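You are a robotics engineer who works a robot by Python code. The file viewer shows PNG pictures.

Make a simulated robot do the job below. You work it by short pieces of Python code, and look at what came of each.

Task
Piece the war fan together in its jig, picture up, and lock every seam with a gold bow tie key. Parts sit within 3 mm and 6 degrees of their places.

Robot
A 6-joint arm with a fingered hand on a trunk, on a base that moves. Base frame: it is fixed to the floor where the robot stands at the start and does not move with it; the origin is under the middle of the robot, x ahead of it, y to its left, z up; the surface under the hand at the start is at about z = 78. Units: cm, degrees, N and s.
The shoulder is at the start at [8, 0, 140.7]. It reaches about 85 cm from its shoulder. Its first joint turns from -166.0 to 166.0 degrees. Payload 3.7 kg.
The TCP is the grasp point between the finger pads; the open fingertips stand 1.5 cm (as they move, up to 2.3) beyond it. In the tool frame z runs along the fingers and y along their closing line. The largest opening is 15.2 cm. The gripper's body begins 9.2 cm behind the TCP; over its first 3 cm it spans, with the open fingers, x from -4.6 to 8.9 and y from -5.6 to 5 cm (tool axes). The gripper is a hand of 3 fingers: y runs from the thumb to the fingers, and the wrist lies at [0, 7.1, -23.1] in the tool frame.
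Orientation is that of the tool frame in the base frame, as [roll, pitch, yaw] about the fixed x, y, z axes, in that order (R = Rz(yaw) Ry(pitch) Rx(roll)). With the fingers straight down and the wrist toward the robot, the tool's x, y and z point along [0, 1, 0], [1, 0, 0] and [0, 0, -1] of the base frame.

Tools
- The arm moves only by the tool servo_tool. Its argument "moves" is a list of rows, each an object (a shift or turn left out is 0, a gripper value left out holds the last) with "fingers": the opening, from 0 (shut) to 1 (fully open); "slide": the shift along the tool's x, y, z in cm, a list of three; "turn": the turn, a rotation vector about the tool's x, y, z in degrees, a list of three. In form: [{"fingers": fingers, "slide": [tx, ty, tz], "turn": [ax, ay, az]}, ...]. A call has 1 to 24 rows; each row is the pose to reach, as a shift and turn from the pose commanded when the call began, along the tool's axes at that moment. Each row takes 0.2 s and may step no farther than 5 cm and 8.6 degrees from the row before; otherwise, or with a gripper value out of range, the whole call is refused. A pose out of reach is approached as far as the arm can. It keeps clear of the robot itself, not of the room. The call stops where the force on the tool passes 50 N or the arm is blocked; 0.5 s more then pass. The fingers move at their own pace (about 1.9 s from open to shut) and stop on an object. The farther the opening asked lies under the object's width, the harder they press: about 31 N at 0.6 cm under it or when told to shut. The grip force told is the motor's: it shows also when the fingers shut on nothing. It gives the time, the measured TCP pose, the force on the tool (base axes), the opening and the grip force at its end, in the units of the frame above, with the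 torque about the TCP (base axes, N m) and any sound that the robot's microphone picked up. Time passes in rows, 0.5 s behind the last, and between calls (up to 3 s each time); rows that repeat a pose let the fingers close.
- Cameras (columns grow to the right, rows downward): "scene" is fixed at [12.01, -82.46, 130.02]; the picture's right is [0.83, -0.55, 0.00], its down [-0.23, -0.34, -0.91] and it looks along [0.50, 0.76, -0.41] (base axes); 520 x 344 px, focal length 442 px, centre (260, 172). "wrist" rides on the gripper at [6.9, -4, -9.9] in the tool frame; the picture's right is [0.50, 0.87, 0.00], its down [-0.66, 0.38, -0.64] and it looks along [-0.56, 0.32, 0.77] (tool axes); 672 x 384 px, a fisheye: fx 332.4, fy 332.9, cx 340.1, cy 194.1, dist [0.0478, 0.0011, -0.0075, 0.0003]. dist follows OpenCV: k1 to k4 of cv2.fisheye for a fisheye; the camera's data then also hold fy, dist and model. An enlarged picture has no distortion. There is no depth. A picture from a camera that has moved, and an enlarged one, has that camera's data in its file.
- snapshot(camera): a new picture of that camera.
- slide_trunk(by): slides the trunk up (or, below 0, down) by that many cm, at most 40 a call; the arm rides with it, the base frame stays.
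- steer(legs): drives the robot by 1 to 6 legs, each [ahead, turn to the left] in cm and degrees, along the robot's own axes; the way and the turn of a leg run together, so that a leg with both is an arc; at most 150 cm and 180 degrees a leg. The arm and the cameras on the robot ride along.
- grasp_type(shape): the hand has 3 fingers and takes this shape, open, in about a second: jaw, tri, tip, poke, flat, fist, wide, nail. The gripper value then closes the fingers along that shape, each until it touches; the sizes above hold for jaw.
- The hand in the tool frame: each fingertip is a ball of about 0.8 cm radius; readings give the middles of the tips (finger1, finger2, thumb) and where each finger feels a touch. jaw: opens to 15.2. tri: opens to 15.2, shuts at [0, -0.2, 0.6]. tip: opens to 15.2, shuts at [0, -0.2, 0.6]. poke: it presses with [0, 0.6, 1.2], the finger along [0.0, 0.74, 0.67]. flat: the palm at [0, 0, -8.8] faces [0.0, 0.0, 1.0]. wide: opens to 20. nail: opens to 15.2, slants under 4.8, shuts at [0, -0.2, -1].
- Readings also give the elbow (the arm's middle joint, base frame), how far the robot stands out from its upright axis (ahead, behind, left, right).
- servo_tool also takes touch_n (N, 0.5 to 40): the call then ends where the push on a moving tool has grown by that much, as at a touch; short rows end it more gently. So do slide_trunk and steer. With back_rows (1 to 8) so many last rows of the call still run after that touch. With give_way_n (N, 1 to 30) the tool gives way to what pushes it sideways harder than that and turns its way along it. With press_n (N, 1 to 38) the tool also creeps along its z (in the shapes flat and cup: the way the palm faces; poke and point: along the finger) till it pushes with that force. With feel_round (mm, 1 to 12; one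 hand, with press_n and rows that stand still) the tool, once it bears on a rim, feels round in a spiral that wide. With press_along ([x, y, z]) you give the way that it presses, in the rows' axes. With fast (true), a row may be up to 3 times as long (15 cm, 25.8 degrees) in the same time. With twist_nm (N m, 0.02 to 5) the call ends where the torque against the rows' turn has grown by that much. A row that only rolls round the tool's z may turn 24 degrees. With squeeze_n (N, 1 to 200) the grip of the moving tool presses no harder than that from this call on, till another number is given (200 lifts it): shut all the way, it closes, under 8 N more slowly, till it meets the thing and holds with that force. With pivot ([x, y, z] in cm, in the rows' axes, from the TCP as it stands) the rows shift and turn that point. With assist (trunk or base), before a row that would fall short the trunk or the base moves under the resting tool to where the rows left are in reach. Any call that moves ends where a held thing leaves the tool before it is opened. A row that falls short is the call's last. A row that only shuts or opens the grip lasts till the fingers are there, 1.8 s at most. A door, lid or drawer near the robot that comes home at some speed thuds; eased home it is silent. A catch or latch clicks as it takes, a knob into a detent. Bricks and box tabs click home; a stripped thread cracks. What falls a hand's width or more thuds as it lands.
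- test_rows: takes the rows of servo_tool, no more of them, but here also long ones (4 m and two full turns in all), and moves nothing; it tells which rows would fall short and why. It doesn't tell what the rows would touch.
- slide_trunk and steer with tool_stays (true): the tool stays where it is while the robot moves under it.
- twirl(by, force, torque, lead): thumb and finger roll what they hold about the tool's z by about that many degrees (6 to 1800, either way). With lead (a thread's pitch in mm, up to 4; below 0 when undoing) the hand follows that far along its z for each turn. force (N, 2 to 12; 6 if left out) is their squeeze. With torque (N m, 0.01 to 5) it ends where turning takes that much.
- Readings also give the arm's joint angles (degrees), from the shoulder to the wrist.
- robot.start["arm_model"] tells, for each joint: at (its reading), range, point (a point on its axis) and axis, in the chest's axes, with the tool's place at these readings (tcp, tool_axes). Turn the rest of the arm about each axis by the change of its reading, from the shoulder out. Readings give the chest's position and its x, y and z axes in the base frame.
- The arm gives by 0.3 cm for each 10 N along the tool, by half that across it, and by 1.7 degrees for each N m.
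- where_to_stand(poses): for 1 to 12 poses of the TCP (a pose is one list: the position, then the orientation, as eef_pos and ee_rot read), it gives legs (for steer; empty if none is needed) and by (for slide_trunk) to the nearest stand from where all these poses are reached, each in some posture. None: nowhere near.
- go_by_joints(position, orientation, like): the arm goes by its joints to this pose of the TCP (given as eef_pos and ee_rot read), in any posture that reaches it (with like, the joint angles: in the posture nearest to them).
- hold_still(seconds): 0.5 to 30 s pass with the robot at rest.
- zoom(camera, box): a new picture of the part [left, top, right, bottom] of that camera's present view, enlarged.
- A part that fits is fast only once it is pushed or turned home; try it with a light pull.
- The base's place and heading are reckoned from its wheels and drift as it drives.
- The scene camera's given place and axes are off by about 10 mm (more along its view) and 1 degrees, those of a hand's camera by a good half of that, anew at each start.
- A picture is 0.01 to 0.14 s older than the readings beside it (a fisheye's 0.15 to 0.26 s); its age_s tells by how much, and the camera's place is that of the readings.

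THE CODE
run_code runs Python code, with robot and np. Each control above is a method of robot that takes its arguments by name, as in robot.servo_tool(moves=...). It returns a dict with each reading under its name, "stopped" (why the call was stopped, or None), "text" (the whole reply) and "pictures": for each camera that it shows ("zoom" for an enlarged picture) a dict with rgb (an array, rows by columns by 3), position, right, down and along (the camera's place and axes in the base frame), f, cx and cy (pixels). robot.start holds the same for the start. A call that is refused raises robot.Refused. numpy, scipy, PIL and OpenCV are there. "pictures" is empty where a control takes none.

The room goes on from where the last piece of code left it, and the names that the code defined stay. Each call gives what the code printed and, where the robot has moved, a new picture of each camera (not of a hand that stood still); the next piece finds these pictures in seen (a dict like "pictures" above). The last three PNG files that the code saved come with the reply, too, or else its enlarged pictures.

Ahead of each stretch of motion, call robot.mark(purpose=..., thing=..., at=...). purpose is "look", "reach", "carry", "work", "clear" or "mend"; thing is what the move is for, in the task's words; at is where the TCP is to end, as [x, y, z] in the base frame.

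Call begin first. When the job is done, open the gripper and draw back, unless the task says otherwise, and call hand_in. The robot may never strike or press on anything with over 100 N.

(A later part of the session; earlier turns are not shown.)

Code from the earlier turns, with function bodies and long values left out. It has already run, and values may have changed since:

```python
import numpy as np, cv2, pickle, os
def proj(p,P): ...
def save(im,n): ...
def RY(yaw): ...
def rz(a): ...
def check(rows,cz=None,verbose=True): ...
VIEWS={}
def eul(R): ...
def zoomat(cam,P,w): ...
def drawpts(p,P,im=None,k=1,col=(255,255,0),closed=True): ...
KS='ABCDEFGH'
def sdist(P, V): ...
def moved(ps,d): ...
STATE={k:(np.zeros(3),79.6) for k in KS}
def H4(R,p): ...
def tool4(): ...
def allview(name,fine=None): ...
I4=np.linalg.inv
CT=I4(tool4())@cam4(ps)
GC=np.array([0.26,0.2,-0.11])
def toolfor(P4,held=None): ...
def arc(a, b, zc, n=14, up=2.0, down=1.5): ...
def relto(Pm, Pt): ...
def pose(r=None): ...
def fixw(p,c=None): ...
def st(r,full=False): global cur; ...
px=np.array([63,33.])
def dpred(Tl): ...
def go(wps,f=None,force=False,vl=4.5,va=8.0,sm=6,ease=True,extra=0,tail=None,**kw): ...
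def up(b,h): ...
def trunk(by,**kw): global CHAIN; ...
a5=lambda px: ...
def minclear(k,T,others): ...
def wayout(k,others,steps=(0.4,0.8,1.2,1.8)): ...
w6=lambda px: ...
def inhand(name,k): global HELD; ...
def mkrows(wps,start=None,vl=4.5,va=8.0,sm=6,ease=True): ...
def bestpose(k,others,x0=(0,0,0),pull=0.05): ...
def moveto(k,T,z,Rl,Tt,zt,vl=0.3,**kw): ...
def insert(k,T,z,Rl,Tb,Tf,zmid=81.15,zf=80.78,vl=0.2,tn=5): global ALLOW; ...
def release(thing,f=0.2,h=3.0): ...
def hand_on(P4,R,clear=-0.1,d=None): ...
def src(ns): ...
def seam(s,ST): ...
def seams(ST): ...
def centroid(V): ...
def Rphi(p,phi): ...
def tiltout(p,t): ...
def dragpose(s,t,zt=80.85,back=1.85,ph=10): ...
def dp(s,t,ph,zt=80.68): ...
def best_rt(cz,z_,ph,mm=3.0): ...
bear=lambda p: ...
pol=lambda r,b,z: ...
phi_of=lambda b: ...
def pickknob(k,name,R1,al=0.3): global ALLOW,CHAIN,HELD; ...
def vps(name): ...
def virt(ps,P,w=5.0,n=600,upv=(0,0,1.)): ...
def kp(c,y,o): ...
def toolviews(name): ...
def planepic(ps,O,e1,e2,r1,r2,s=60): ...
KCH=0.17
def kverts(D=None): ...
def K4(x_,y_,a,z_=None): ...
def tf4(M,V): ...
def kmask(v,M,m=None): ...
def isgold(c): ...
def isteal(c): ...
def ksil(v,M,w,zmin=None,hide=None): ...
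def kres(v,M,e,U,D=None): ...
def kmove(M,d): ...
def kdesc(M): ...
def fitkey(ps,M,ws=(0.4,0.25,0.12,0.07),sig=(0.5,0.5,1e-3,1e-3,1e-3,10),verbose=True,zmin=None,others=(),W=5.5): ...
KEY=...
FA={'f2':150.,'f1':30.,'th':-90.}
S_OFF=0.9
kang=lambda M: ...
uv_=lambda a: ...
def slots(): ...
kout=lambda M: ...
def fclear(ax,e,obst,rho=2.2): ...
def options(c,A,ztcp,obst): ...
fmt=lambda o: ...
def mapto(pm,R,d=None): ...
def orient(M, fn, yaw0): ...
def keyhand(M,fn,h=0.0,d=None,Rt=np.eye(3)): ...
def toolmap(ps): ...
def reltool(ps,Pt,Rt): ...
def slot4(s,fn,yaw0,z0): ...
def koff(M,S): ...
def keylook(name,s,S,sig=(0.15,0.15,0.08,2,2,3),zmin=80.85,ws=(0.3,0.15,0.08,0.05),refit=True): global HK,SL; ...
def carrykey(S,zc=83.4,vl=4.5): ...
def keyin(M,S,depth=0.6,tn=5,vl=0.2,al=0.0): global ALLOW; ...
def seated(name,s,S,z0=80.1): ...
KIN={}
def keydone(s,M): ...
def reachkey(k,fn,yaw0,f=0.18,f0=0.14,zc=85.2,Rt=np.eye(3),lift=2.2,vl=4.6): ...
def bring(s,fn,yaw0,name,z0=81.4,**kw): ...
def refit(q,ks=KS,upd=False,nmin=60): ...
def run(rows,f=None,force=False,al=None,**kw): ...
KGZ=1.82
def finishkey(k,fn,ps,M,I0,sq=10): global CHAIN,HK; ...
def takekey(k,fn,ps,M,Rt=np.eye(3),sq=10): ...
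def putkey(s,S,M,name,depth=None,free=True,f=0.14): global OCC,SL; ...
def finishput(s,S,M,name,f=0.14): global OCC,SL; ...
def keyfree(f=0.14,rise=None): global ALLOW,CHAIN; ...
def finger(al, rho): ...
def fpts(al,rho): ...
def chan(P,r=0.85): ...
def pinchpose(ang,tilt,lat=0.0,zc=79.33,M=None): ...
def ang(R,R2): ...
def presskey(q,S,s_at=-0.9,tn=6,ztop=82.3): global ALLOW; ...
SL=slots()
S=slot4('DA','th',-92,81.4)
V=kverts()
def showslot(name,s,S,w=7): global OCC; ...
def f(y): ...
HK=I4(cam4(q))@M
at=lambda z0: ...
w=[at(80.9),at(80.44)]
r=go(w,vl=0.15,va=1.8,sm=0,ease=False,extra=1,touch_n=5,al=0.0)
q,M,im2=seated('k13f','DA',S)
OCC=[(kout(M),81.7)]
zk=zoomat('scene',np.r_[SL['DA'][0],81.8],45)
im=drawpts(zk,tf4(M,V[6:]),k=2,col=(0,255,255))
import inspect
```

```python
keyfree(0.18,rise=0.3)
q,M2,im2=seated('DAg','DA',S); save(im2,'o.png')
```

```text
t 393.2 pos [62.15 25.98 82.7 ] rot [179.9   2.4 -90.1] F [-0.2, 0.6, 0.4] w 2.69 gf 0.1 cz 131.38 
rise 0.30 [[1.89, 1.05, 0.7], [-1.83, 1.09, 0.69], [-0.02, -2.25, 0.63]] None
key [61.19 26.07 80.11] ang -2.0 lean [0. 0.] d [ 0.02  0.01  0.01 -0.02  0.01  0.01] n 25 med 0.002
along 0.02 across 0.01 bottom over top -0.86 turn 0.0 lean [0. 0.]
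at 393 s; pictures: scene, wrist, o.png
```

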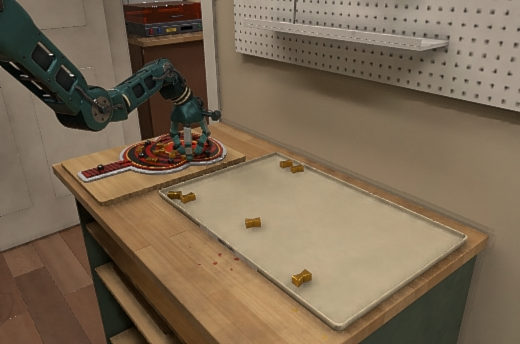

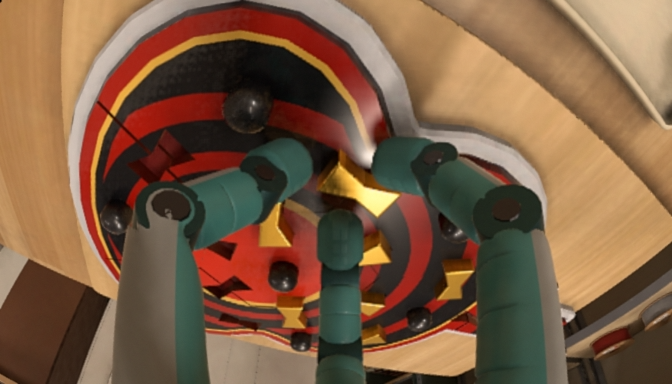

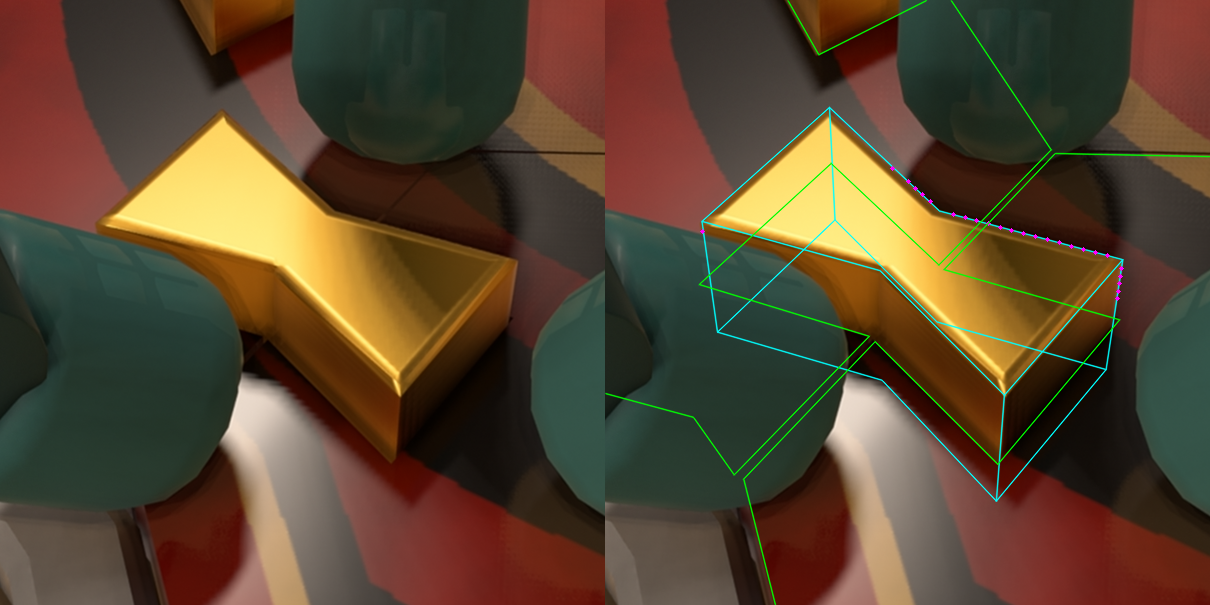

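```python
keydone('DA',M2); SL=slots(); seams({k:STATE[k][0] for k in KS})
def reachkey2(k,fn,yaw0,by,f=0.18,f0=0.14,zc=85.2,Rt=np.eye(3),lift=2.2,vl=4.6,dry=False):
    KEY[k]=orient(KEY[k],fn,yaw0); hv=keyhand(KEY[k],fn,2.2,Rt=Rt); a=pose(); hv2=up(hv,-by)
    rows=mkrows([up(a,lift)],vl=1.1,ease=False); n0=len(rows)
    rows+=mkrows(arc(rows[-1],hv2,max(zc,hv2[0][2]),up=0.3,down=0),start=rows[-1],vl=vl,va=8.2)
    if dry: check(rows); return rows
    robot.mark(purpose='reach',thing='gold bow tie key',at=(hv[0]-[0,0,2.2]).round(1).tolist())
    run(rows,[f0]*(n0+1)+[f]*(len(rows)-n0-1)); trunk(by); print(cur['fingertips'],cur.get('touch'))
    ps=moved(allview('k%da'%k,[200,0,480,280]),dpred(tool4()))
    M,I=fitkey(ps,KEY[k],sig=(0.5,0.5,0.12,1e-3,1e-3,10),others=[KEY[j] for j in KEY if j!=k]); return ps,M,I
rows=reachkey2(5,'f1',-146,-5.9,dry=True); print([r[0].round(1) for r in rows])
S=slot4('BG','f1',-92,81.4); b=toolfor(S,HK); print(eul(b[1])); check([(b[0],RY(-92))],cz=125.5); check([(b[0]-[0,0,1.3],RY(-92))],cz=125.5)
```

```text
BC [66.1  34.55] ang 2.5 gap 0.03 lat -0.13 da 0.18
BD [63.74 30.08] ang -57.3 gap 0.05 lat 0.02 da 0.33
BA [58.59 30.24] ang -122.9 gap 0.06 lat 0.02 da -0.36
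BE [55.89 34.39] ang 178.7 gap 0.20 lat -0.10 da -0.46
BF [58.79 38.52] ang 119.9 gap 0.12 lat 0.02 da 0.57
BG [63.76 38.76] ang 58.0 gap 0.14 lat -0.15 da 0.43
CG [69.53 39.41] ang 118.6 gap 0.10 lat -0.01 da 0.02
CD [69.8  29.82] ang -118.1 gap 0.18 lat -0.03 da -0.25
DA [61.17 26.06] ang 178.0 gap 0.08 lat 0.02 da -0.38
AE [51.95 29.52] ang 121.8 gap 0.09 lat -0.18 da -0.31
EF [52.13 39.44] ang 56.0 gap 0.14 lat 0.04 da 1.23
FG [61.37 43.55] ang 2.8 gap 0.03 lat -0.03 da -0.50
EH [45.43 33.51] ang -176.9 gap 0.18 lat -0.03 da 0.62
rows 14 margin 4.6 Dmax 53.5 elbow z 99 jump 6 q_end [ -21.   13.    0.  114.  -42. -110. -123.]
[array([62.1, 26. , 83.4]), array([62.1, 26. , 84.2]), array([62.1, 26. , 84.9]), array([62. , 25.5, 85.7]), array([61.6, 24.2, 87.3]), array([60.8, 22.1, 88.4]), array([59.6, 19.3, 88.5]), array([58.3, 16.7, 88.5]), array([56.8, 14.1, 88.5]), array([55.2, 11.8, 88.5]), array([53.4,  9.6, 88.5]), array([52. ,  8. , 88.5]), array([51.1,  7.1, 88.5]), array([50.6,  6.6, 88.5])]
[179.983, 2.491, 149.965]
rows 1 margin 6.1 Dmax 59.2 elbow z 108 jump 0 q_end [ -43.   54.    0.   39.  -30.  -66. -130.]
rows 1 margin 3.9 Dmax 59.6 elbow z 109 jump 0 q_end [ -43.   55.    0.   35.  -30.  -63. -128.]
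at 393 s; pictures: none, as the robot has not moved
```

```python
ps,M,I=reachkey2(5,'f1',-146,-5.9,f=0.17,f0=0.18)
M6,I6=fitkey(ps,KEY[6],sig=(0.5,0.5,0.12,1e-3,1e-3,10),others=[M])
print(tf4(I4(M),toolmap(ps)[:3,3]).round(2)); save(np.hstack([I['im'],I6['im']]),'o.png')
```

```text
rows 14 margin 4.6 Dmax 53.5 elbow z 99 jump 6 q_end [ -21.   13.    0.  114.  -42. -110. -123.]
t 396.2 pos [50.6   6.62 88.75] rot [ 180.     0.2 -146.4] F [0.6, -0.9, -0.9] w 2.53 gf 0.1 cz 131.38 
  err [-0.02  0.03  0.2 ] [ 0.1 -0.1  0.2] | chain [-0.05  0.09  0.2 ] [ 0.  -0.   0.1] [-21.5, 12.9, 0.0, 114.0, -42.1, -110.5, -123.2]
t 397.5 pos [50.64  6.71 82.98] rot [ 1.800e+02  1.000e-01 -1.465e+02] F [-0.7, 1.1, 0.4] w 2.53 gf 0.1 cz 125.58 
[[1.89, 1.05, 0.7], [-1.85, 1.09, 0.74], [-0.02, -2.11, 0.56]] None
key [51.31  6.65 78.58] ang -176.8 lean [ 0. -0.] d [ 0.04  0.01  0.01  0.    0.   -0.24] n 66 med 0.007
key [49.3   9.88 78.56] ang -38.8 lean [-0. -0.] d [ 0.02  0.03 -0.01  0.   -0.    0.46] n 45 med 0.001
[ 0.91 -0.11  4.35]
at 398 s; pictures: scene, wrist, o.png
```

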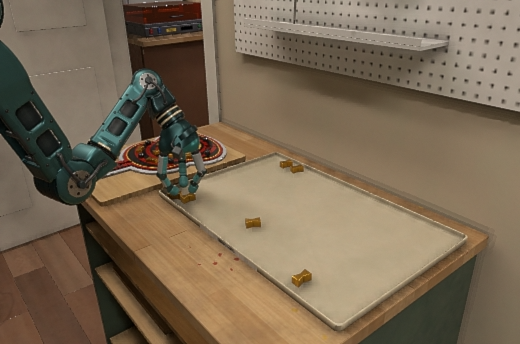

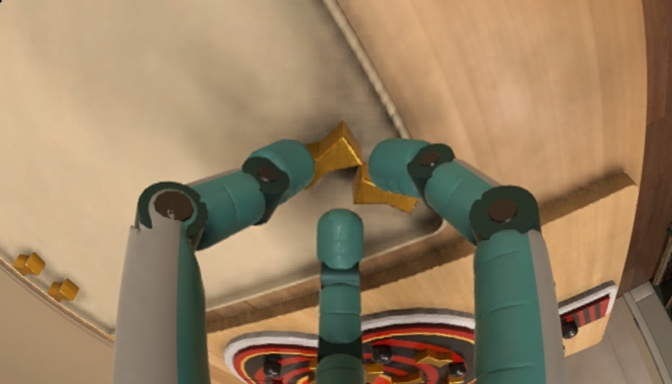

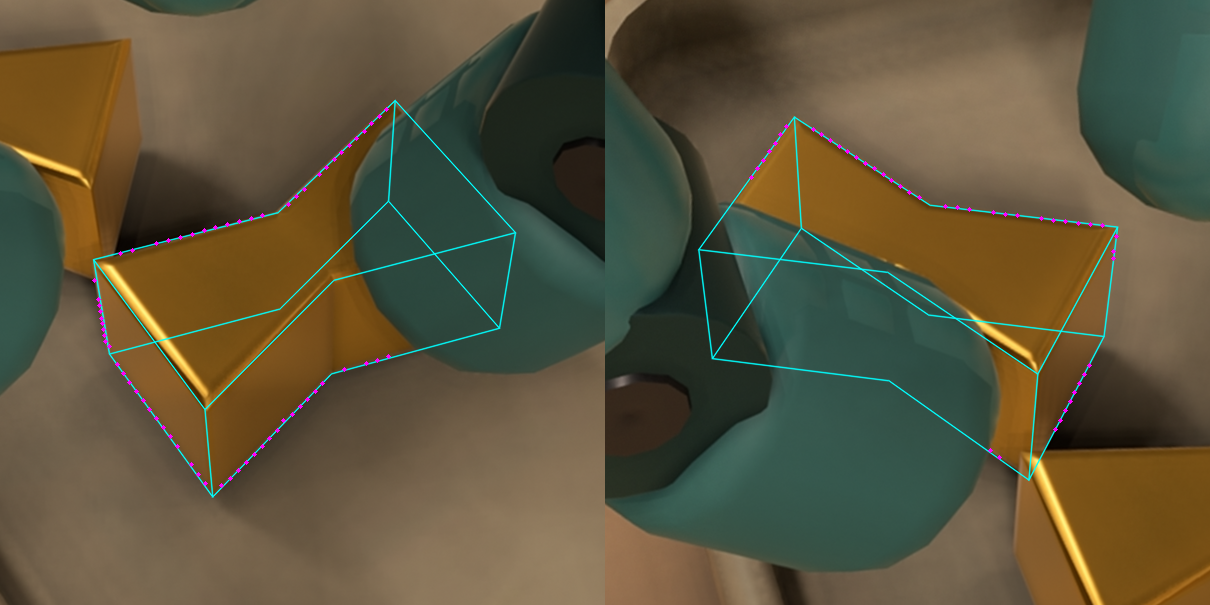

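```python
KEY[6]=M6
def tipsat(M,fn,off=(0,0),Rt=np.eye(3),z=None):
    R=Rt@RY(kang(M)+FA[fn]); c=tf4(M,np.array([S_OFF+off[0],off[1],KGZ if z is None else z]))
    return c+(np.array(cur['fingertips'])-GC)@R.T
for off in [(0,0),(0,0.1),(0,-0.1)]:
    T=tipsat(M,'f1',off); print(off,T.round(2).tolist(),(sdist(T[:,:2],kout(M))-0.8).round(2),(sdist(T[:,:2],kout(M6))-0.8).round(2))
print(kout(M).round(2),kout(M6).round(2))
```

```text
(0, 0) [[48.58, 6.42, 79.59], [51.69, 8.5, 79.55], [51.91, 4.82, 79.73]] [0.33 0.4  0.43] [1.45 0.32 3.07]
(0, 0.1) [[48.58, 6.32, 79.59], [51.69, 8.4, 79.55], [51.91, 4.72, 79.73]] [0.33 0.3  0.52] [1.53 0.39 3.16]
(0, -0.1) [[48.57, 6.52, 79.59], [51.68, 8.6, 79.55], [51.9, 4.92, 79.73]] [0.33 0.49 0.33] [1.38 0.25 2.98]
[[52.96  5.83]
 [51.33  6.21]
 [49.75  5.65]
 [49.65  7.46]
 [51.28  7.08]
 [52.86  7.64]] [[48.62 11.6 ]
 [49.58 10.22]
 [51.12  9.58]
 [49.99  8.17]
 [49.03  9.54]
 [47.49 10.19]]
at 398 s; pictures: none, as the robot has not moved
```

```python
def takekey(k,fn,ps,M,Rt=np.eye(3),sq=10,dz=-0.06):
    b=reltool(ps,tf4(M,np.array([S_OFF,0,KGZ+dz])),Rt@RY(kang(M)+FA[fn]))
    r=go([up(b,1.0),b],vl=0.7,sm=0,extra=1,al=0.3); assert not r.get('touch') and r['wrist_force'][2]<3,r.get('touch')
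    ps=moved(allview('k%db'%k,[200,0,480,280]),dpred(tool4())); M,I0=fitkey(ps,M,sig=(0.3,0.3,0.12,1e-3,1e-3,5),others=[KEY[j] for j in KEY if j!=k])
    return finishkey(k,fn,ps,M,I0,sq)
M,im=takekey(5,'f1',ps,M); save(im,'o.png')
```

```text
rows 7 margin 4.7 Dmax 40.8 elbow z 93 jump 1 q_end [ -21.   11.    0.  110.  -41. -107. -119.]
t 399.4 pos [50.75  6.59 80.46] rot [ 1.800e+02 -1.000e-01 -1.471e+02] F [1.3, -0.2, 1.8] w 2.53 gf 0.2 cz 125.58 
  err [ 0.09 -0.    0.07] [-0.   0.  -0.2] | chain [0.08 0.11 0.23] [-0.   0.1 -0.2] [-21.4, 11.5, 0.0, 110.0, -41.2, -107.0, -119.2]
Traceback (most recent call last):
  File "code226", line 6, in <module>
    M,im=takekey(5,'f1',ps,M); save(im,'o.png')
         ~~~~~~~^^^^^^^^^^^^^
  File "code226", line 3, in takekey
    r=go([up(b,1.0),b],vl=0.7,sm=0,extra=1,al=0.3); assert not r.get('touch') and r['wrist_force'][2]<3,r.get('touch')
                                                           ^^^^^^^^^^^^^^^^^^^^^^^^^^^^^^^^^^^^^^^^^^^^
AssertionError: [[2.66, 1.49, 0.79], None, None]
at 399 s; pictures: scene, wrist
```

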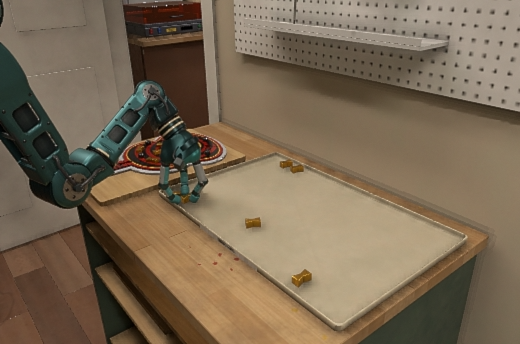

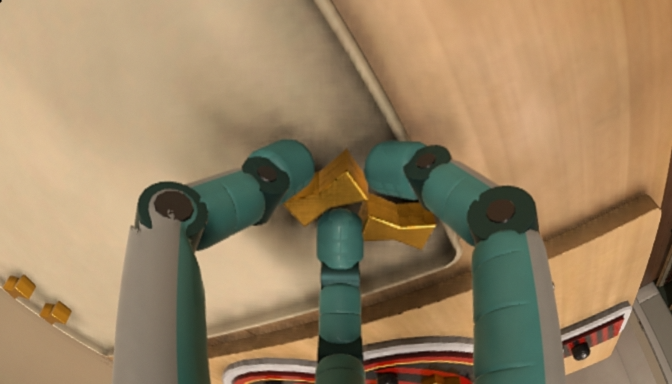

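```python
print(cur['fingertips'])
ps=moved(allview('k5b',[200,0,480,280]),dpred(tool4())); M,I0=fitkey(ps,M,sig=(0.3,0.3,0.12,1e-3,1e-3,5),others=[KEY[j] for j in KEY if j!=5])
print(tf4(I4(M),toolmap(ps)[:3,3]).round(2)); save(I0['im'],'o.png')
```

```text
[[1.75, 0.95, 0.62], [-1.85, 1.09, 0.74], [-0.02, -2.11, 0.56]]
key [51.31  6.58 78.58] ang -176.6 lean [ 0. -0.] d [ 0.   -0.07 -0.   -0.   -0.    0.25] n 62 med 0.004
[ 0.8  -0.06  1.82]
at 399 s; pictures: o.png
```

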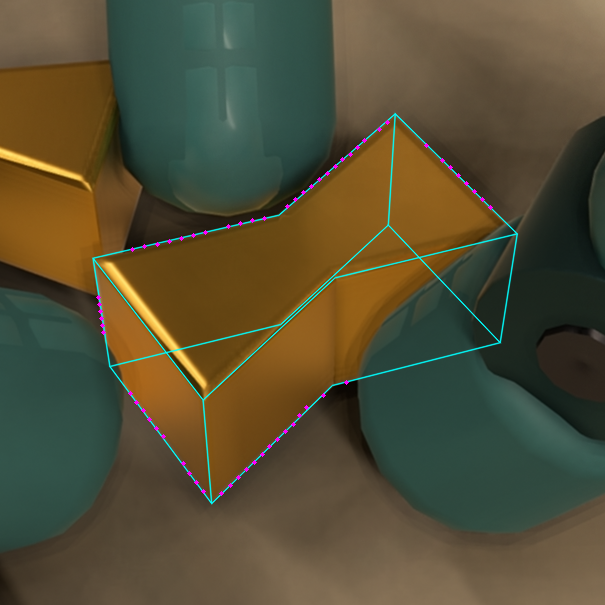

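```python
M,im=finishkey(5,'f1',ps,M,I0,10); save(im,'o.png')
```

```text
hand in key [ 0.8  -0.06  1.82]
t 400.7 pos [50.71  6.64 80.41] rot [-180.   -0. -147.] F [-0.06, -0.14, 0.62] w 1.2 gf 10.1 cz 125.58 
[[1.2, 0.7, 0.47], [-1.14, 0.6, 0.61], [-0.03, -1.27, 0.54]] [[0.72, 0.35, 0.58], [-0.68, 0.22, 0.61], [-0.07, -0.75, 0.54]]
key [51.4   6.74 78.57] ang -177.3 lean [-0.2 -0.2] d [ 0.09  0.15 -0.    0.22 -0.16 -0.76] n 28 med 0.006
hand in key [0.93 0.05 1.77] contacts at [np.float64(1.19), np.float64(1.16), np.float64(1.23)]
at 401 s; pictures: scene, wrist, o.png
```

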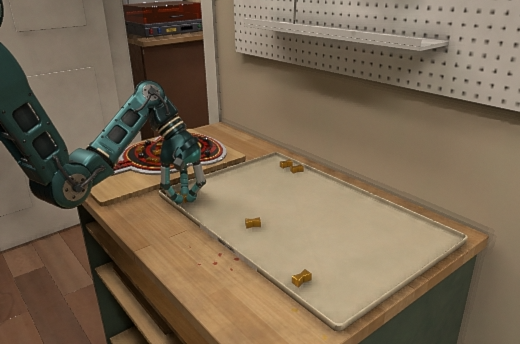

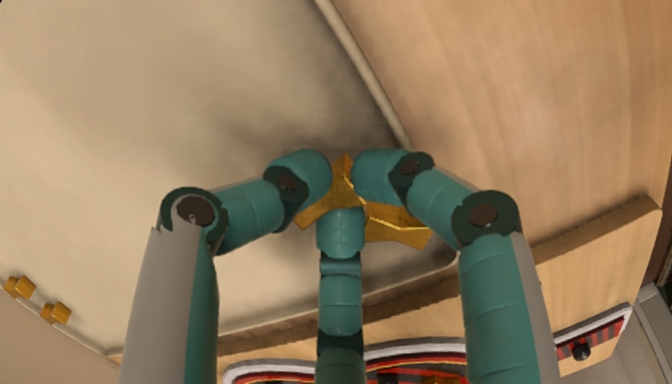

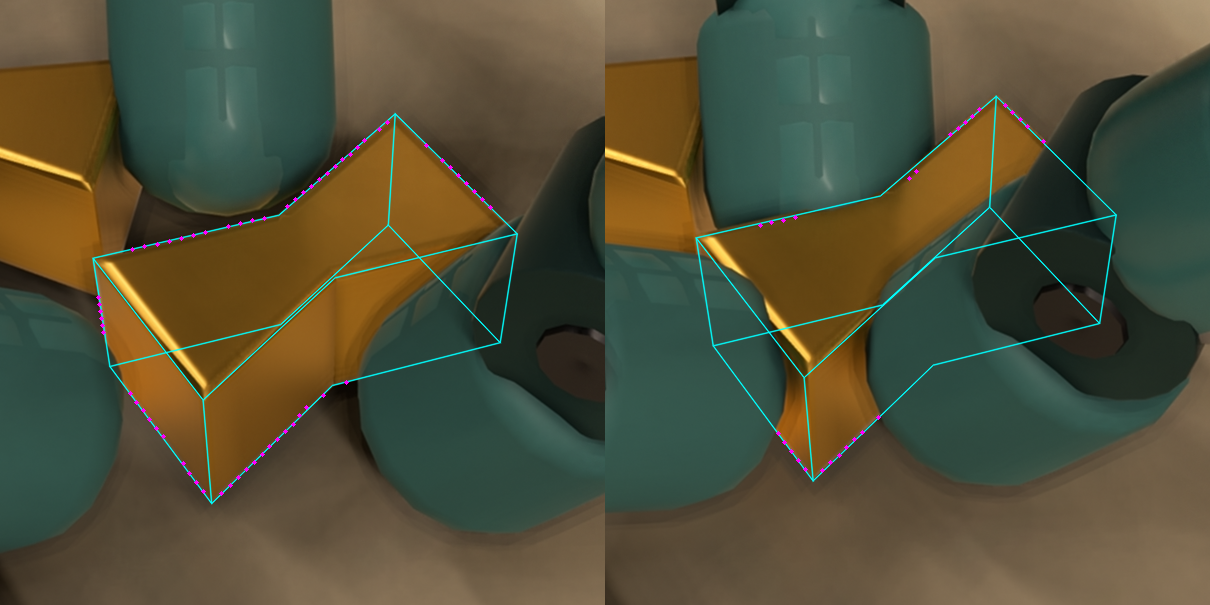

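```python
S,M,im=bring('BG','f1',-92,'BGd',vl=3.6); save(im,'o.png')
```

```text
rows 17 margin 3.4 Dmax 59.4 elbow z 93 jump 9 q_end [ -43.   55.    0.   37.  -30.  -65. -129.]
t 404.6 pos [63.1  37.72 83.57] rot [ 1.80e+02 -1.00e-01 -9.17e+01] F [-0.4, 0.4, -0.4] w 1.16 gf 7.0 cz 125.58 
  err [-0.21 -0.1   0.33] [ 0.2  0.1 -0.1] | chain [-0.15 -0.03  0.41] [ 0.2  0.1 -0.2] [-42.7, 53.8, 0.0, 40.3, -29.5, -66.3, -130.3]
[[1.11, 0.65, 0.63], [-1.14, 0.6, 0.61], [0.0, -1.43, 0.61]] [[0.43, 0.32, 0.53], [-0.74, 0.2, 0.6], [-0.08, -0.76, 0.58]]
key [63.64 38.7  81.65] ang -122.4 lean [ 0.4 -0.3] d [ 0.1   0.09  0.02  0.13  0.17 -0.34] n 26 med 0.007
reg [ 0.03 -0.06 -0.11  0.01  0.1   0.08] along 0.11 across -0.08 bottom over top 0.68 turn -0.3 lean [0.1 0.5] | hand in key [1.07 0.02 1.75]
at 405 s; pictures: scene, wrist, o.png
```

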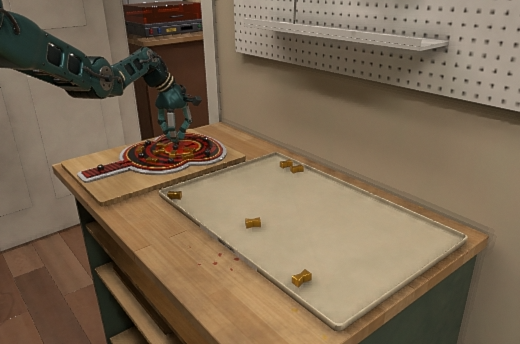

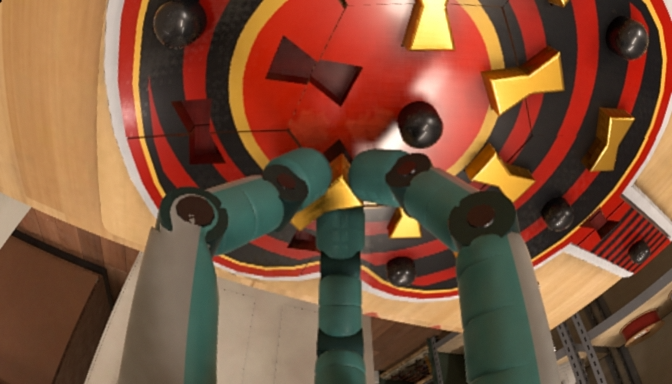

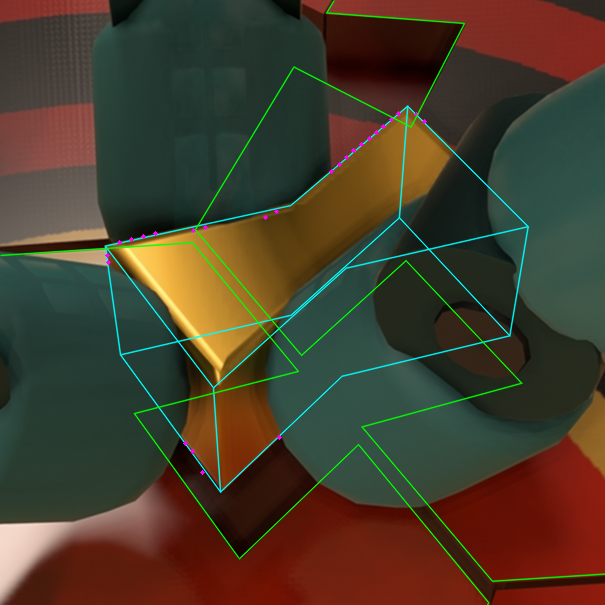

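```python
def putkey(s,S,M,name,depth=None,free=True,f=0.14):
    global SL,OCC
    hz=tf4(I4(HK),(I4(CT)@np.r_[GC,1])[:3])[2]; depth=depth or min(0.6,hz-1.30)
    robot.mark(purpose='work',thing='gold bow tie key',at=(pose()[0]-[0,0,M[2,3]-80.97+depth]).round(1).tolist())
    if np.linalg.norm((M-S)[:2,3])>0.25:
        go([relto(M,H4(S[:3,:3],np.r_[S[:2,3],81.2]))],vl=0.25,extra=1); q,M,im=keylook(name+'d2',s,S)
    r=keyin(M,S,depth); q,M,im=keylook(name+'e',s,S)
    OCC=[(kout(M),82.0)]; refit(q,s,upd=True); SL=slots(); c,A=SL[s][:2]; S=H4(rz(kang(S)+(A-kang(S)+90)%180-90),np.r_[c,81.4]); print(koff(M,S))
    D=I4(S)@M; ok=(M[2,3]-KCH-80.8<-0.34) and abs(D[0,3])<0.1 and abs(D[1,3])<0.1 and np.linalg.norm(D[:2,2])<0.06
    if not (ok and free): print('NOT RELEASED'); return M,im
    keyfree(f); q,M,im2=seated(name+'f',s,S); OCC=[(kout(M),81.7)]; refit(q,upd=True); SL=slots()
    if M[2,3]<80.2: keydone(s,M); print('SEATED',list(KIN))
    return M,np.hstack([im,im2])
M,im=putkey('BG',S,M,'BG'); save(im,'o.png')
```

```text
rows 7 margin 4.3 Dmax 59.6 elbow z 108 jump 1 q_end [ -43.   55.    0.   36.  -31.  -63. -129.]
t 406.8 pos [63.26 38.   82.39] rot [-179.6   -0.4  -91.2] F [-2.6, -1.1, 1.5] w 1.22 gf 10.2 cz 125.54 stopped in row 7: the force on the tool changed by as much as was asked; the commanded pose now lies on the row's line, as far along as the tool got
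  err [ 0.04  0.21 -0.05] [ 0.1 -0.   0.2] | chain [-42.9, 55.4, 0.0, 34.2, -30.9, -62.2, -128.1]
[[1.11, 0.65, 0.63], [-1.06, 0.65, 0.47], [-0.02, -1.27, 0.48]] [[0.57, 0.26, 0.43], [-0.66, 0.24, 0.5], [-0.13, -0.74, 0.5]] None
key [63.73 38.95 80.55] ang -120.4 lean [-0.1 -0.4] d [-0.1   0.03  0.02  0.37 -0.1   1.51] n 16 med 0.006
reg [ 0.03 -0.12 -0.02  0.01  0.07  0.02] along -0.14 across -0.13 bottom over top -0.42 turn 1.6 lean [0.4 0.1] | hand in key [1.04 0.09 1.74]
B [-0.01  0.04 -0.01] 76 | G [ 0.02 -0.01  0.06] 91 | 
along -0.13 across -0.13 bottom over top -0.42 turn 1.6 lean [0.4 0.1]
NOT RELEASED
at 407 s; pictures: scene, wrist, o.png
```

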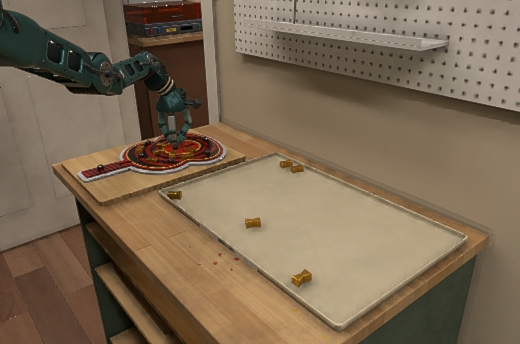

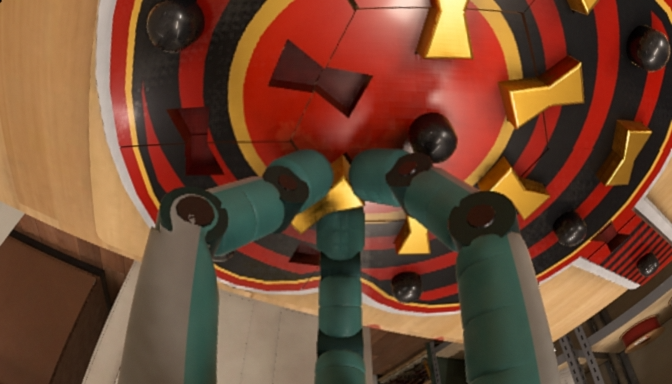

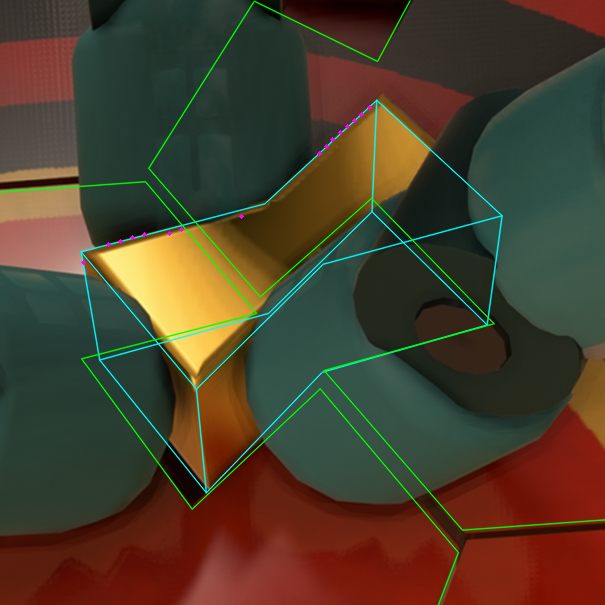

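```python
c,A=SL['BG'][:2]; S=H4(rz(kang(S)+(A-kang(S)+90)%180-90),np.r_[c,81.4])
p,R=pose(); d=np.r_[(S-M)[:2,3],0]; print(d)
r=go([(p+d*0.9+[-0.04,0,0],rz(-0.5)@R)],vl=0.2,extra=1,al=1.0); print(r['fingertips'],r.get('touch'))
q,M,im=keylook('BGe2','BG',S); save(im,'o.png')
```

```text
[ 0.03822028 -0.17544737  0.        ]
rows 2 margin 3.7 Dmax 59.7 elbow z 109 jump 0 q_end [ -43.   55.    0.   35.  -31.  -63. -128.]
t 407.7 pos [63.32 37.93 82.46] rot [-179.6   -0.3  -91.7] F [-2.0, 0.3, 1.3] w 1.13 gf 10.2 cz 125.54 
  err [0.07 0.09 0.07] [ 0.1 -0.  -0. ] | chain [0.07 0.09 0.07] [ 0.1 -0.  -0. ] [-42.8, 55.3, 0.0, 34.6, -31.0, -62.6, -127.8]
[[1.11, 0.65, 0.63], [-1.06, 0.65, 0.47], [0.01, -1.26, 0.59]] [[0.6, 0.3, 0.54], [-0.68, 0.15, 0.65], [-0.11, -0.8, 0.64]]
key [63.76 38.9  80.57] ang -120.6 lean [-0.2 -0.6] d [ 0.01  0.01 -0.    0.07 -0.02  0.29] n 16 med 0.005
reg [-0.03 -0.09 -0.07  0.01  0.05  0.02] along -0.10 across -0.07 bottom over top -0.40 turn 1.4 lean [0.6 0.1] | hand in key [1.06 0.08 1.75]
at 408 s; pictures: scene, wrist, o.png
```

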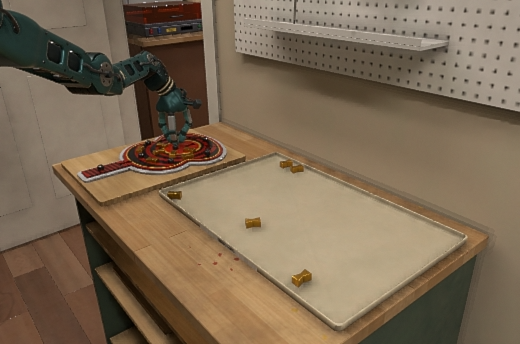

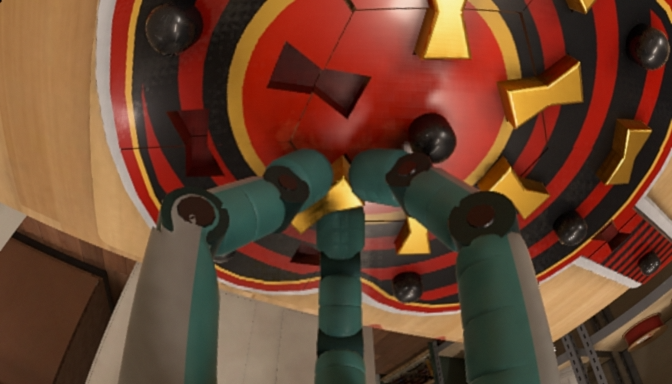

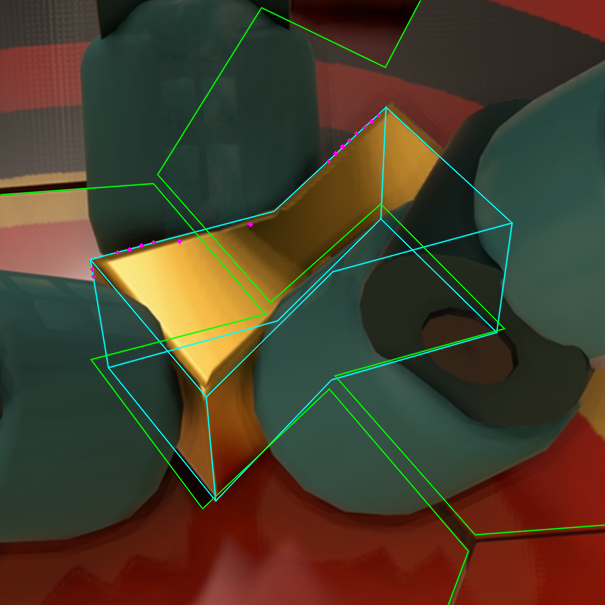

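```python
M,im=finishput('BG',S,M,'BG',0.14); save(im,'o.png')
```

```text
t 409.4 pos [63.17 37.86 82.56] rot [-179.7   -0.4  -91.7] F [-0.1, -0.3, -0.6] w 2.11 gf 0.0 cz 125.62 
rise 0.14 [[1.61, 0.95, 0.62], [-1.57, 0.92, 0.62], [0.02, -1.98, 0.64]] None
key [63.76 38.75 80.09] ang -121.6 lean [-0.3 -0.1] d [-0.02 -0.02 -0.01  0.09 -0.28  0.39] n 37 med 0.003
along 0.02 across -0.00 bottom over top -0.88 turn 0.4 lean [ 0.2 -0.2]
A [0.   0.   0.17] 45 | B [-0.    0.01 -0.16] 54 | C [ 0.   -0.   -0.06] 220 | D [-0.01 -0.02  0.17] 94 | E [0.07 0.01 0.44] 44 | F [0.01 0.   0.04] 52 | G [-0.01 -0.04  0.32] 92 | H [-0.02  0.03  0.15] 99 | 
SEATED ['AE', 'EF', 'BF', 'BE', 'BA', 'BD', 'DA', 'BG']
at 409 s; pictures: scene, wrist, o.png
```

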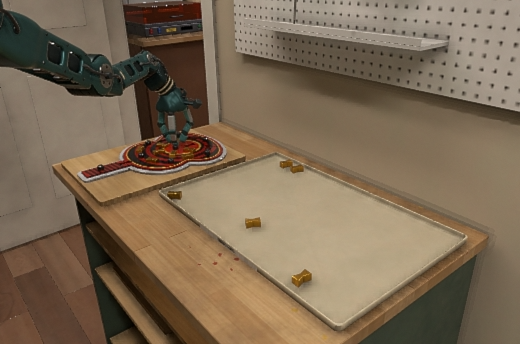

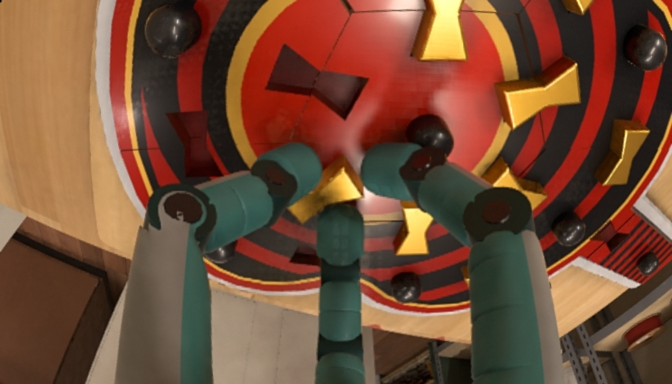

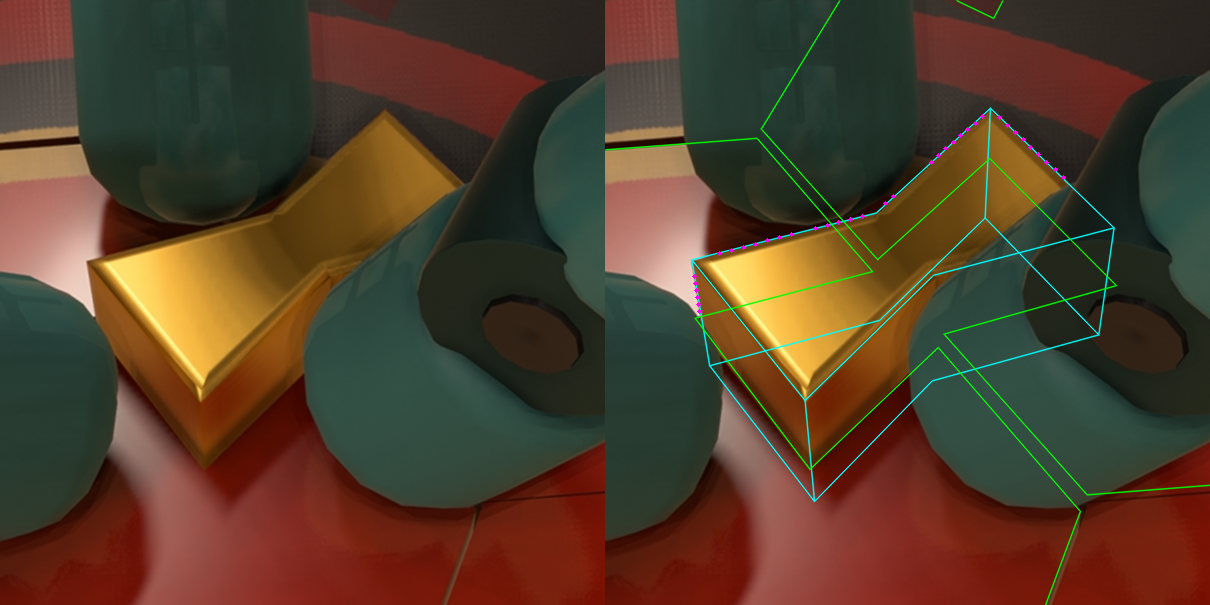

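```python
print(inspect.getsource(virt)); print(list(VIEWS)[-12:])
def topdown(ps,c,z,W=12,N=720):
    xs=c[0]+(0.5-(np.arange(N)+0.5)/N)*W; ys=c[1]+(0.5-(np.arange(N)+0.5)/N)*W
    X,Y=np.meshgrid(xs,ys,indexing='ij'); P=np.stack([X,Y,np.full_like(X,z)],-1).reshape(-1,3)
    v=virt(ps,np.r_[c,z],W*1.6,1000); uv=proj(v,P).reshape(N,N,2).astype(np.float32)
    im=cv2.remap(v['rgb'],uv[...,0]-0.5,uv[...,1]-0.5,cv2.INTER_LINEAR)
    px=lambda p:np.stack([(0.5-(p[...,1]-c[1])/W)*N,(0.5-(p[...,0]-c[0])/W)*N],-1)
    for g in range(int(c[0]-W/2),int(c[0]+W/2)+2):
        u=px(np.array([g,c[1]])); cv2.line(im,(0,int(u[1])),(12,int(u[1])),(255,255,255),1); cv2.putText(im,str(g),(14,int(u[1])+4),0,0.4,(255,255,255),1)
    for g in range(int(c[1]-W/2),int(c[1]+W/2)+2):
        u=px(np.array([c[0],g])); cv2.line(im,(int(u[0]),0),(int(u[0]),12),(255,255,255),1); cv2.putText(im,str(g),(int(u[0])-6,26),0,0.4,(255,255,255),1)
    return im,px
vw=VIEWS['k5a']; print(vw.keys())
ps5=moved([fixw(p) for p in vw['ps']],dpred(tool4(vw['cur'])))
im,px=topdown(ps5,np.array([49.5,9.5]),79.55)
cv2.polylines(im,[px(kout(KEY[6])).round().astype(np.int32)],True,(0,255,255),1)
save(im,'o.png')
```

```text
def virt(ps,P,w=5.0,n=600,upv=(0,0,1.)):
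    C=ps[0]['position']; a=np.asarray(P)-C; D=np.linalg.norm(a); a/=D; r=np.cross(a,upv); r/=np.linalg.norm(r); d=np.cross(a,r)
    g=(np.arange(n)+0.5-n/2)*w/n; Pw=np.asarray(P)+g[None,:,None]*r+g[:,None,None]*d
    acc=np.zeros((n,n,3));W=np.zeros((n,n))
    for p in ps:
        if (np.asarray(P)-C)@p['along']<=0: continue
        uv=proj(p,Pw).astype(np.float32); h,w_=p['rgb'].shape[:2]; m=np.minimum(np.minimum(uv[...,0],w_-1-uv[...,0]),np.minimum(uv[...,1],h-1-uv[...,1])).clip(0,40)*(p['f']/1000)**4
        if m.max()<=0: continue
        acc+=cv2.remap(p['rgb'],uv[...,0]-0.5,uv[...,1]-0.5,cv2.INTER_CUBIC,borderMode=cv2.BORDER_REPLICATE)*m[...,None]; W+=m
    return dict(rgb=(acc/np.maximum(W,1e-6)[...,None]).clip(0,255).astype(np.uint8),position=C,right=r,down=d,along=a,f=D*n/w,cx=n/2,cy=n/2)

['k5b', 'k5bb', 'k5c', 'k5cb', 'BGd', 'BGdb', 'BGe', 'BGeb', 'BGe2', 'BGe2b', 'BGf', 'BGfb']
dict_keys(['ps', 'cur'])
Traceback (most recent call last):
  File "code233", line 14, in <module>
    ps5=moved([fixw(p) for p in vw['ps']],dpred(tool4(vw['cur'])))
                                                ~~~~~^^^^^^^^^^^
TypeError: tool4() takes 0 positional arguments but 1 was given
at 409 s; pictures: none, as the robot has not moved
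```

```python
def mapview(name):
    vw=VIEWS[name]; p,R=pose(vw['cur']); ps_=vw['ps']+(VIEWS[name+'b']['ps'] if name+'b' in VIEWS else [])
    return moved([fixw(p_) for p_ in ps_],dpred(H4(R,p)))
ims=[]
for nm in ['k5a','k5c']:
    im,px=topdown(mapview(nm),np.array([49.5,9.5]),79.55,N=640)
    cv2.polylines(im,[px(kout(KEY[6])).round().astype(np.int32)],True,(0,255,255),1); ims.append(im)
save(np.hstack(ims),'o.png')
```

```text
at 409 s; pictures: o.png
```

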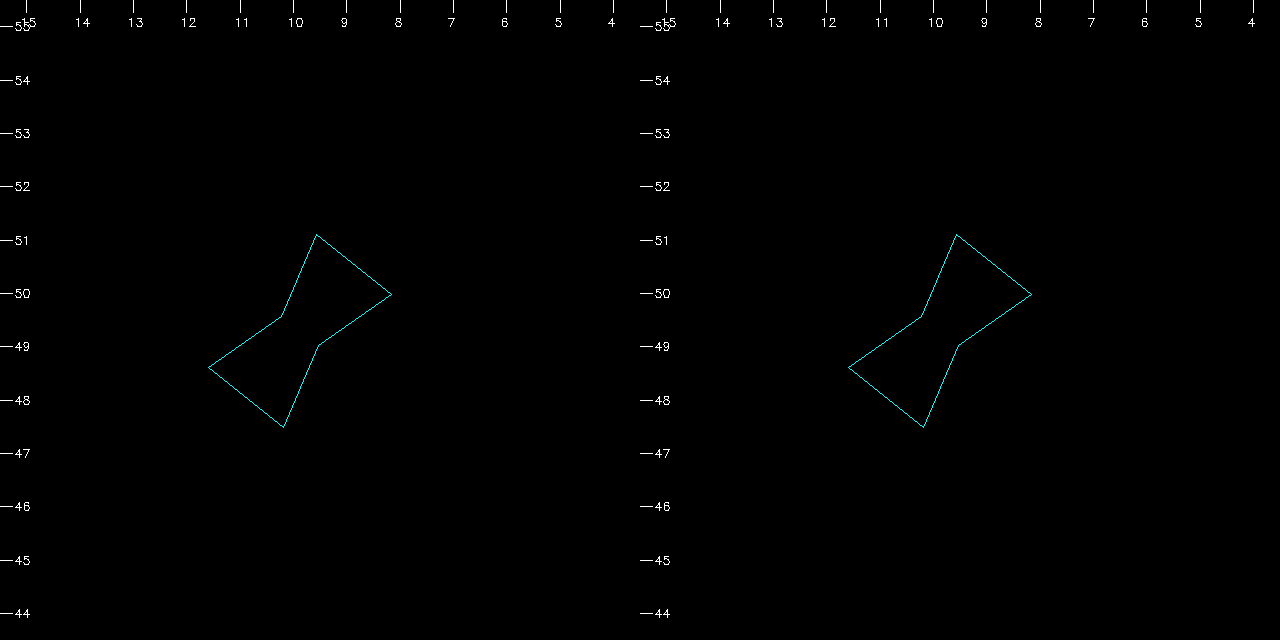

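```python
print([ (p['position'],p['f']) for p in mapview('k5a')])
```

```text
[(array([67.23380558, 30.06153531, 92.54855434]), 295.2), (array([67.23380558, 30.06153531, 92.54855434]), 812.1), (array([67.23380558, 30.06153531, 92.54855434]), 822.4), (array([67.23380558, 30.06153531, 92.54855434]), 487.1), (array([67.23380558, 30.06153531, 92.54855434]), 469.0), (array([67.23380558, 30.06153531, 92.54855434]), 817.0), (array([67.23380558, 30.06153531, 92.54855434]), 827.8), (array([67.23380558, 30.06153531, 92.54855434]), 492.5), (array([67.23380558, 30.06153531, 92.54855434]), 1283.4), (array([67.23380558, 30.06153531, 92.54855434]), 1363.7), (array([67.23380558, 30.06153531, 92.54855434]), 1283.4), (array([67.23380558, 30.06153531, 92.54855434]), 1450.5), (array([67.23380558, 30.06153531, 92.54855434]), 1511.6), (array([67.23380558, 30.06153531, 92.54855434]), 1449.1), (array([67.23380558, 30.06153531, 92.54855434]), 1483.4), (array([67.23380558, 30.06153531, 92.54855434]), 1545.9), (array([67.23380558, 30.06153531, 92.54855434]), 1483.4)]
at 409 s; pictures: none, as the robot has not moved
```

```python
def mapview(name):
    vw=VIEWS[name]; p,R=pose(vw['cur']); ps_=vw['ps']+(VIEWS[name+'b']['ps'] if name+'b' in VIEWS else [])
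    return moved([fixw(p_,vw['cur']) for p_ in ps_],dpred(H4(R,p)))
ims=[]
for nm in ['k5a','k5c']:
    im,px=topdown(mapview(nm),np.array([49.5,9.5]),79.55,N=640)
    cv2.polylines(im,[px(kout(KEY[6])).round().astype(np.int32)],True,(0,255,255),1); ims.append(im)
save(np.hstack(ims),'o.png')
```

```text
at 409 s; pictures: o.png
```

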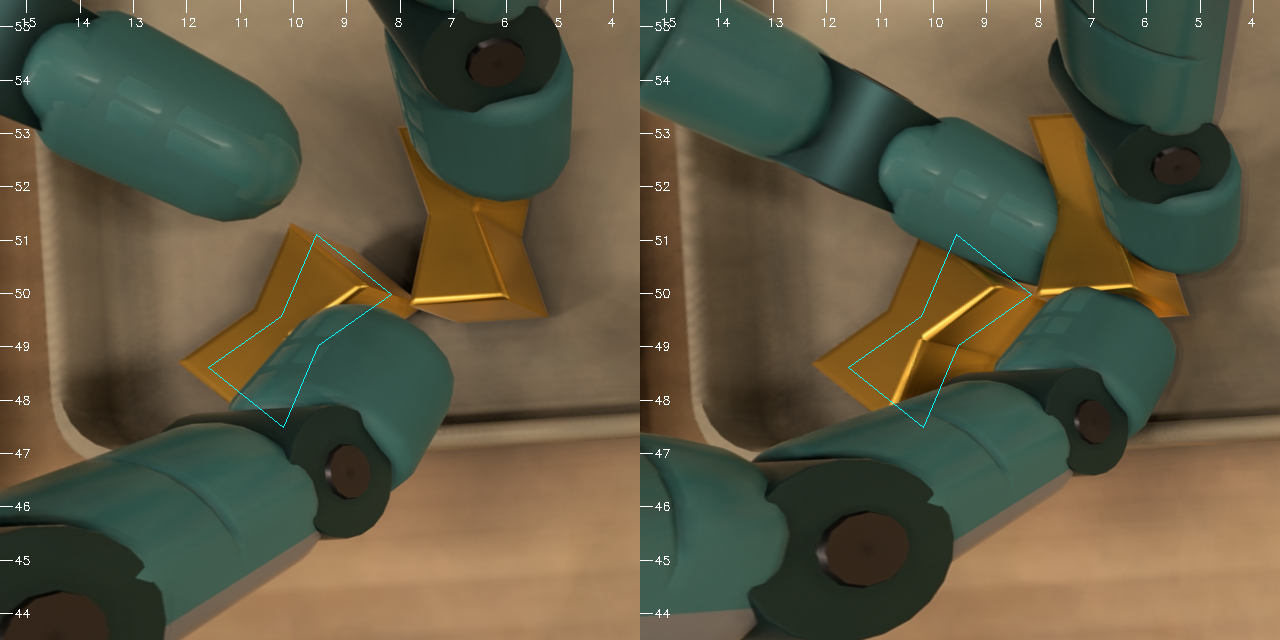

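```python
def tipsat(M,fn,off=(0,0),Rt=np.eye(3),z=None,tips=None):
    R=Rt@RY(kang(M)+FA[fn]); c=tf4(M,np.array([S_OFF,0,KGZ if z is None else z]))+[off[0],off[1],0]
    return c+np.array(cur['fingertips'] if tips is None else tips)@R.T
KEY[6]=orient(KEY[6],'th',-130)
for off in [(0,0),(0.15,0)]:
    T=tipsat(KEY[6],'th',off); print(T.round(2).tolist(),(sdist(T[:,:2],kout(KEY[6]))-0.8).round(2))
ps,M,I=reachkey(6,'th',-130,f=0.14,f0=0.14); save(I['im'],'o.png'); print(tf4(I4(M),toolmap(ps)[:3,3]).round(2))
T=tipsat(M,'th',(0.15,0)); print(T.round(2).tolist(),(sdist(T[:,:2],kout(M))-0.8).round(2))
im,px=topdown(ps,np.array([49.5,9.5]),79.55,N=605)
for t in T: cv2.circle(im,tuple(px(t[:2]).round().astype(int).tolist()),int(0.8*605/12),(0,255,0),1)
cv2.polylines(im,[px(kout(M)).round().astype(np.int32)],True,(0,255,255),1); save(np.hstack([I['im'],im]),'o.png')
```

```text
[[48.26, 8.66, 79.76], [50.27, 11.12, 79.76], [51.53, 8.06, 79.74]] [0.31 0.28 0.48]
[[48.41, 8.66, 79.76], [50.42, 11.12, 79.76], [51.68, 8.06, 79.74]] [0.22 0.35 0.59]
rows 15 margin 5.5 Dmax 59.3 elbow z 93 jump 11 q_end [ -25.   11.    0.  116.  -36. -103. -133.]
t 412.6 pos [50.32  9.36 82.59] rot [-1.799e+02 -1.000e-01 -1.288e+02] F [0.4, -0.2, 0.6] w 2.2 gf 0.1 cz 125.62 
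  err [ 0.11  0.05 -0.03] [-0.1 -0.   0. ] | chain [ 0.06  0.07 -0.01] [-0.1  0.   0. ] [-24.6, 10.9, 0.0, 115.9, -36.3, -103.2, -132.7]
[[1.61, 0.95, 0.62], [-1.57, 0.92, 0.62], [0.02, -1.98, 0.64]] None
key [49.14 10.04 78.51] ang -39.3 lean [ 0. -0.] d [-0.17  0.16 -0.05  0.    0.   -0.42] n 46 med 0.008
[1.18 0.1  4.04]
[[48.23, 8.83, 79.71], [50.27, 11.27, 79.71], [51.5, 8.2, 79.69]] [0.22 0.35 0.59]
at 413 s; pictures: scene, wrist, o.png
```

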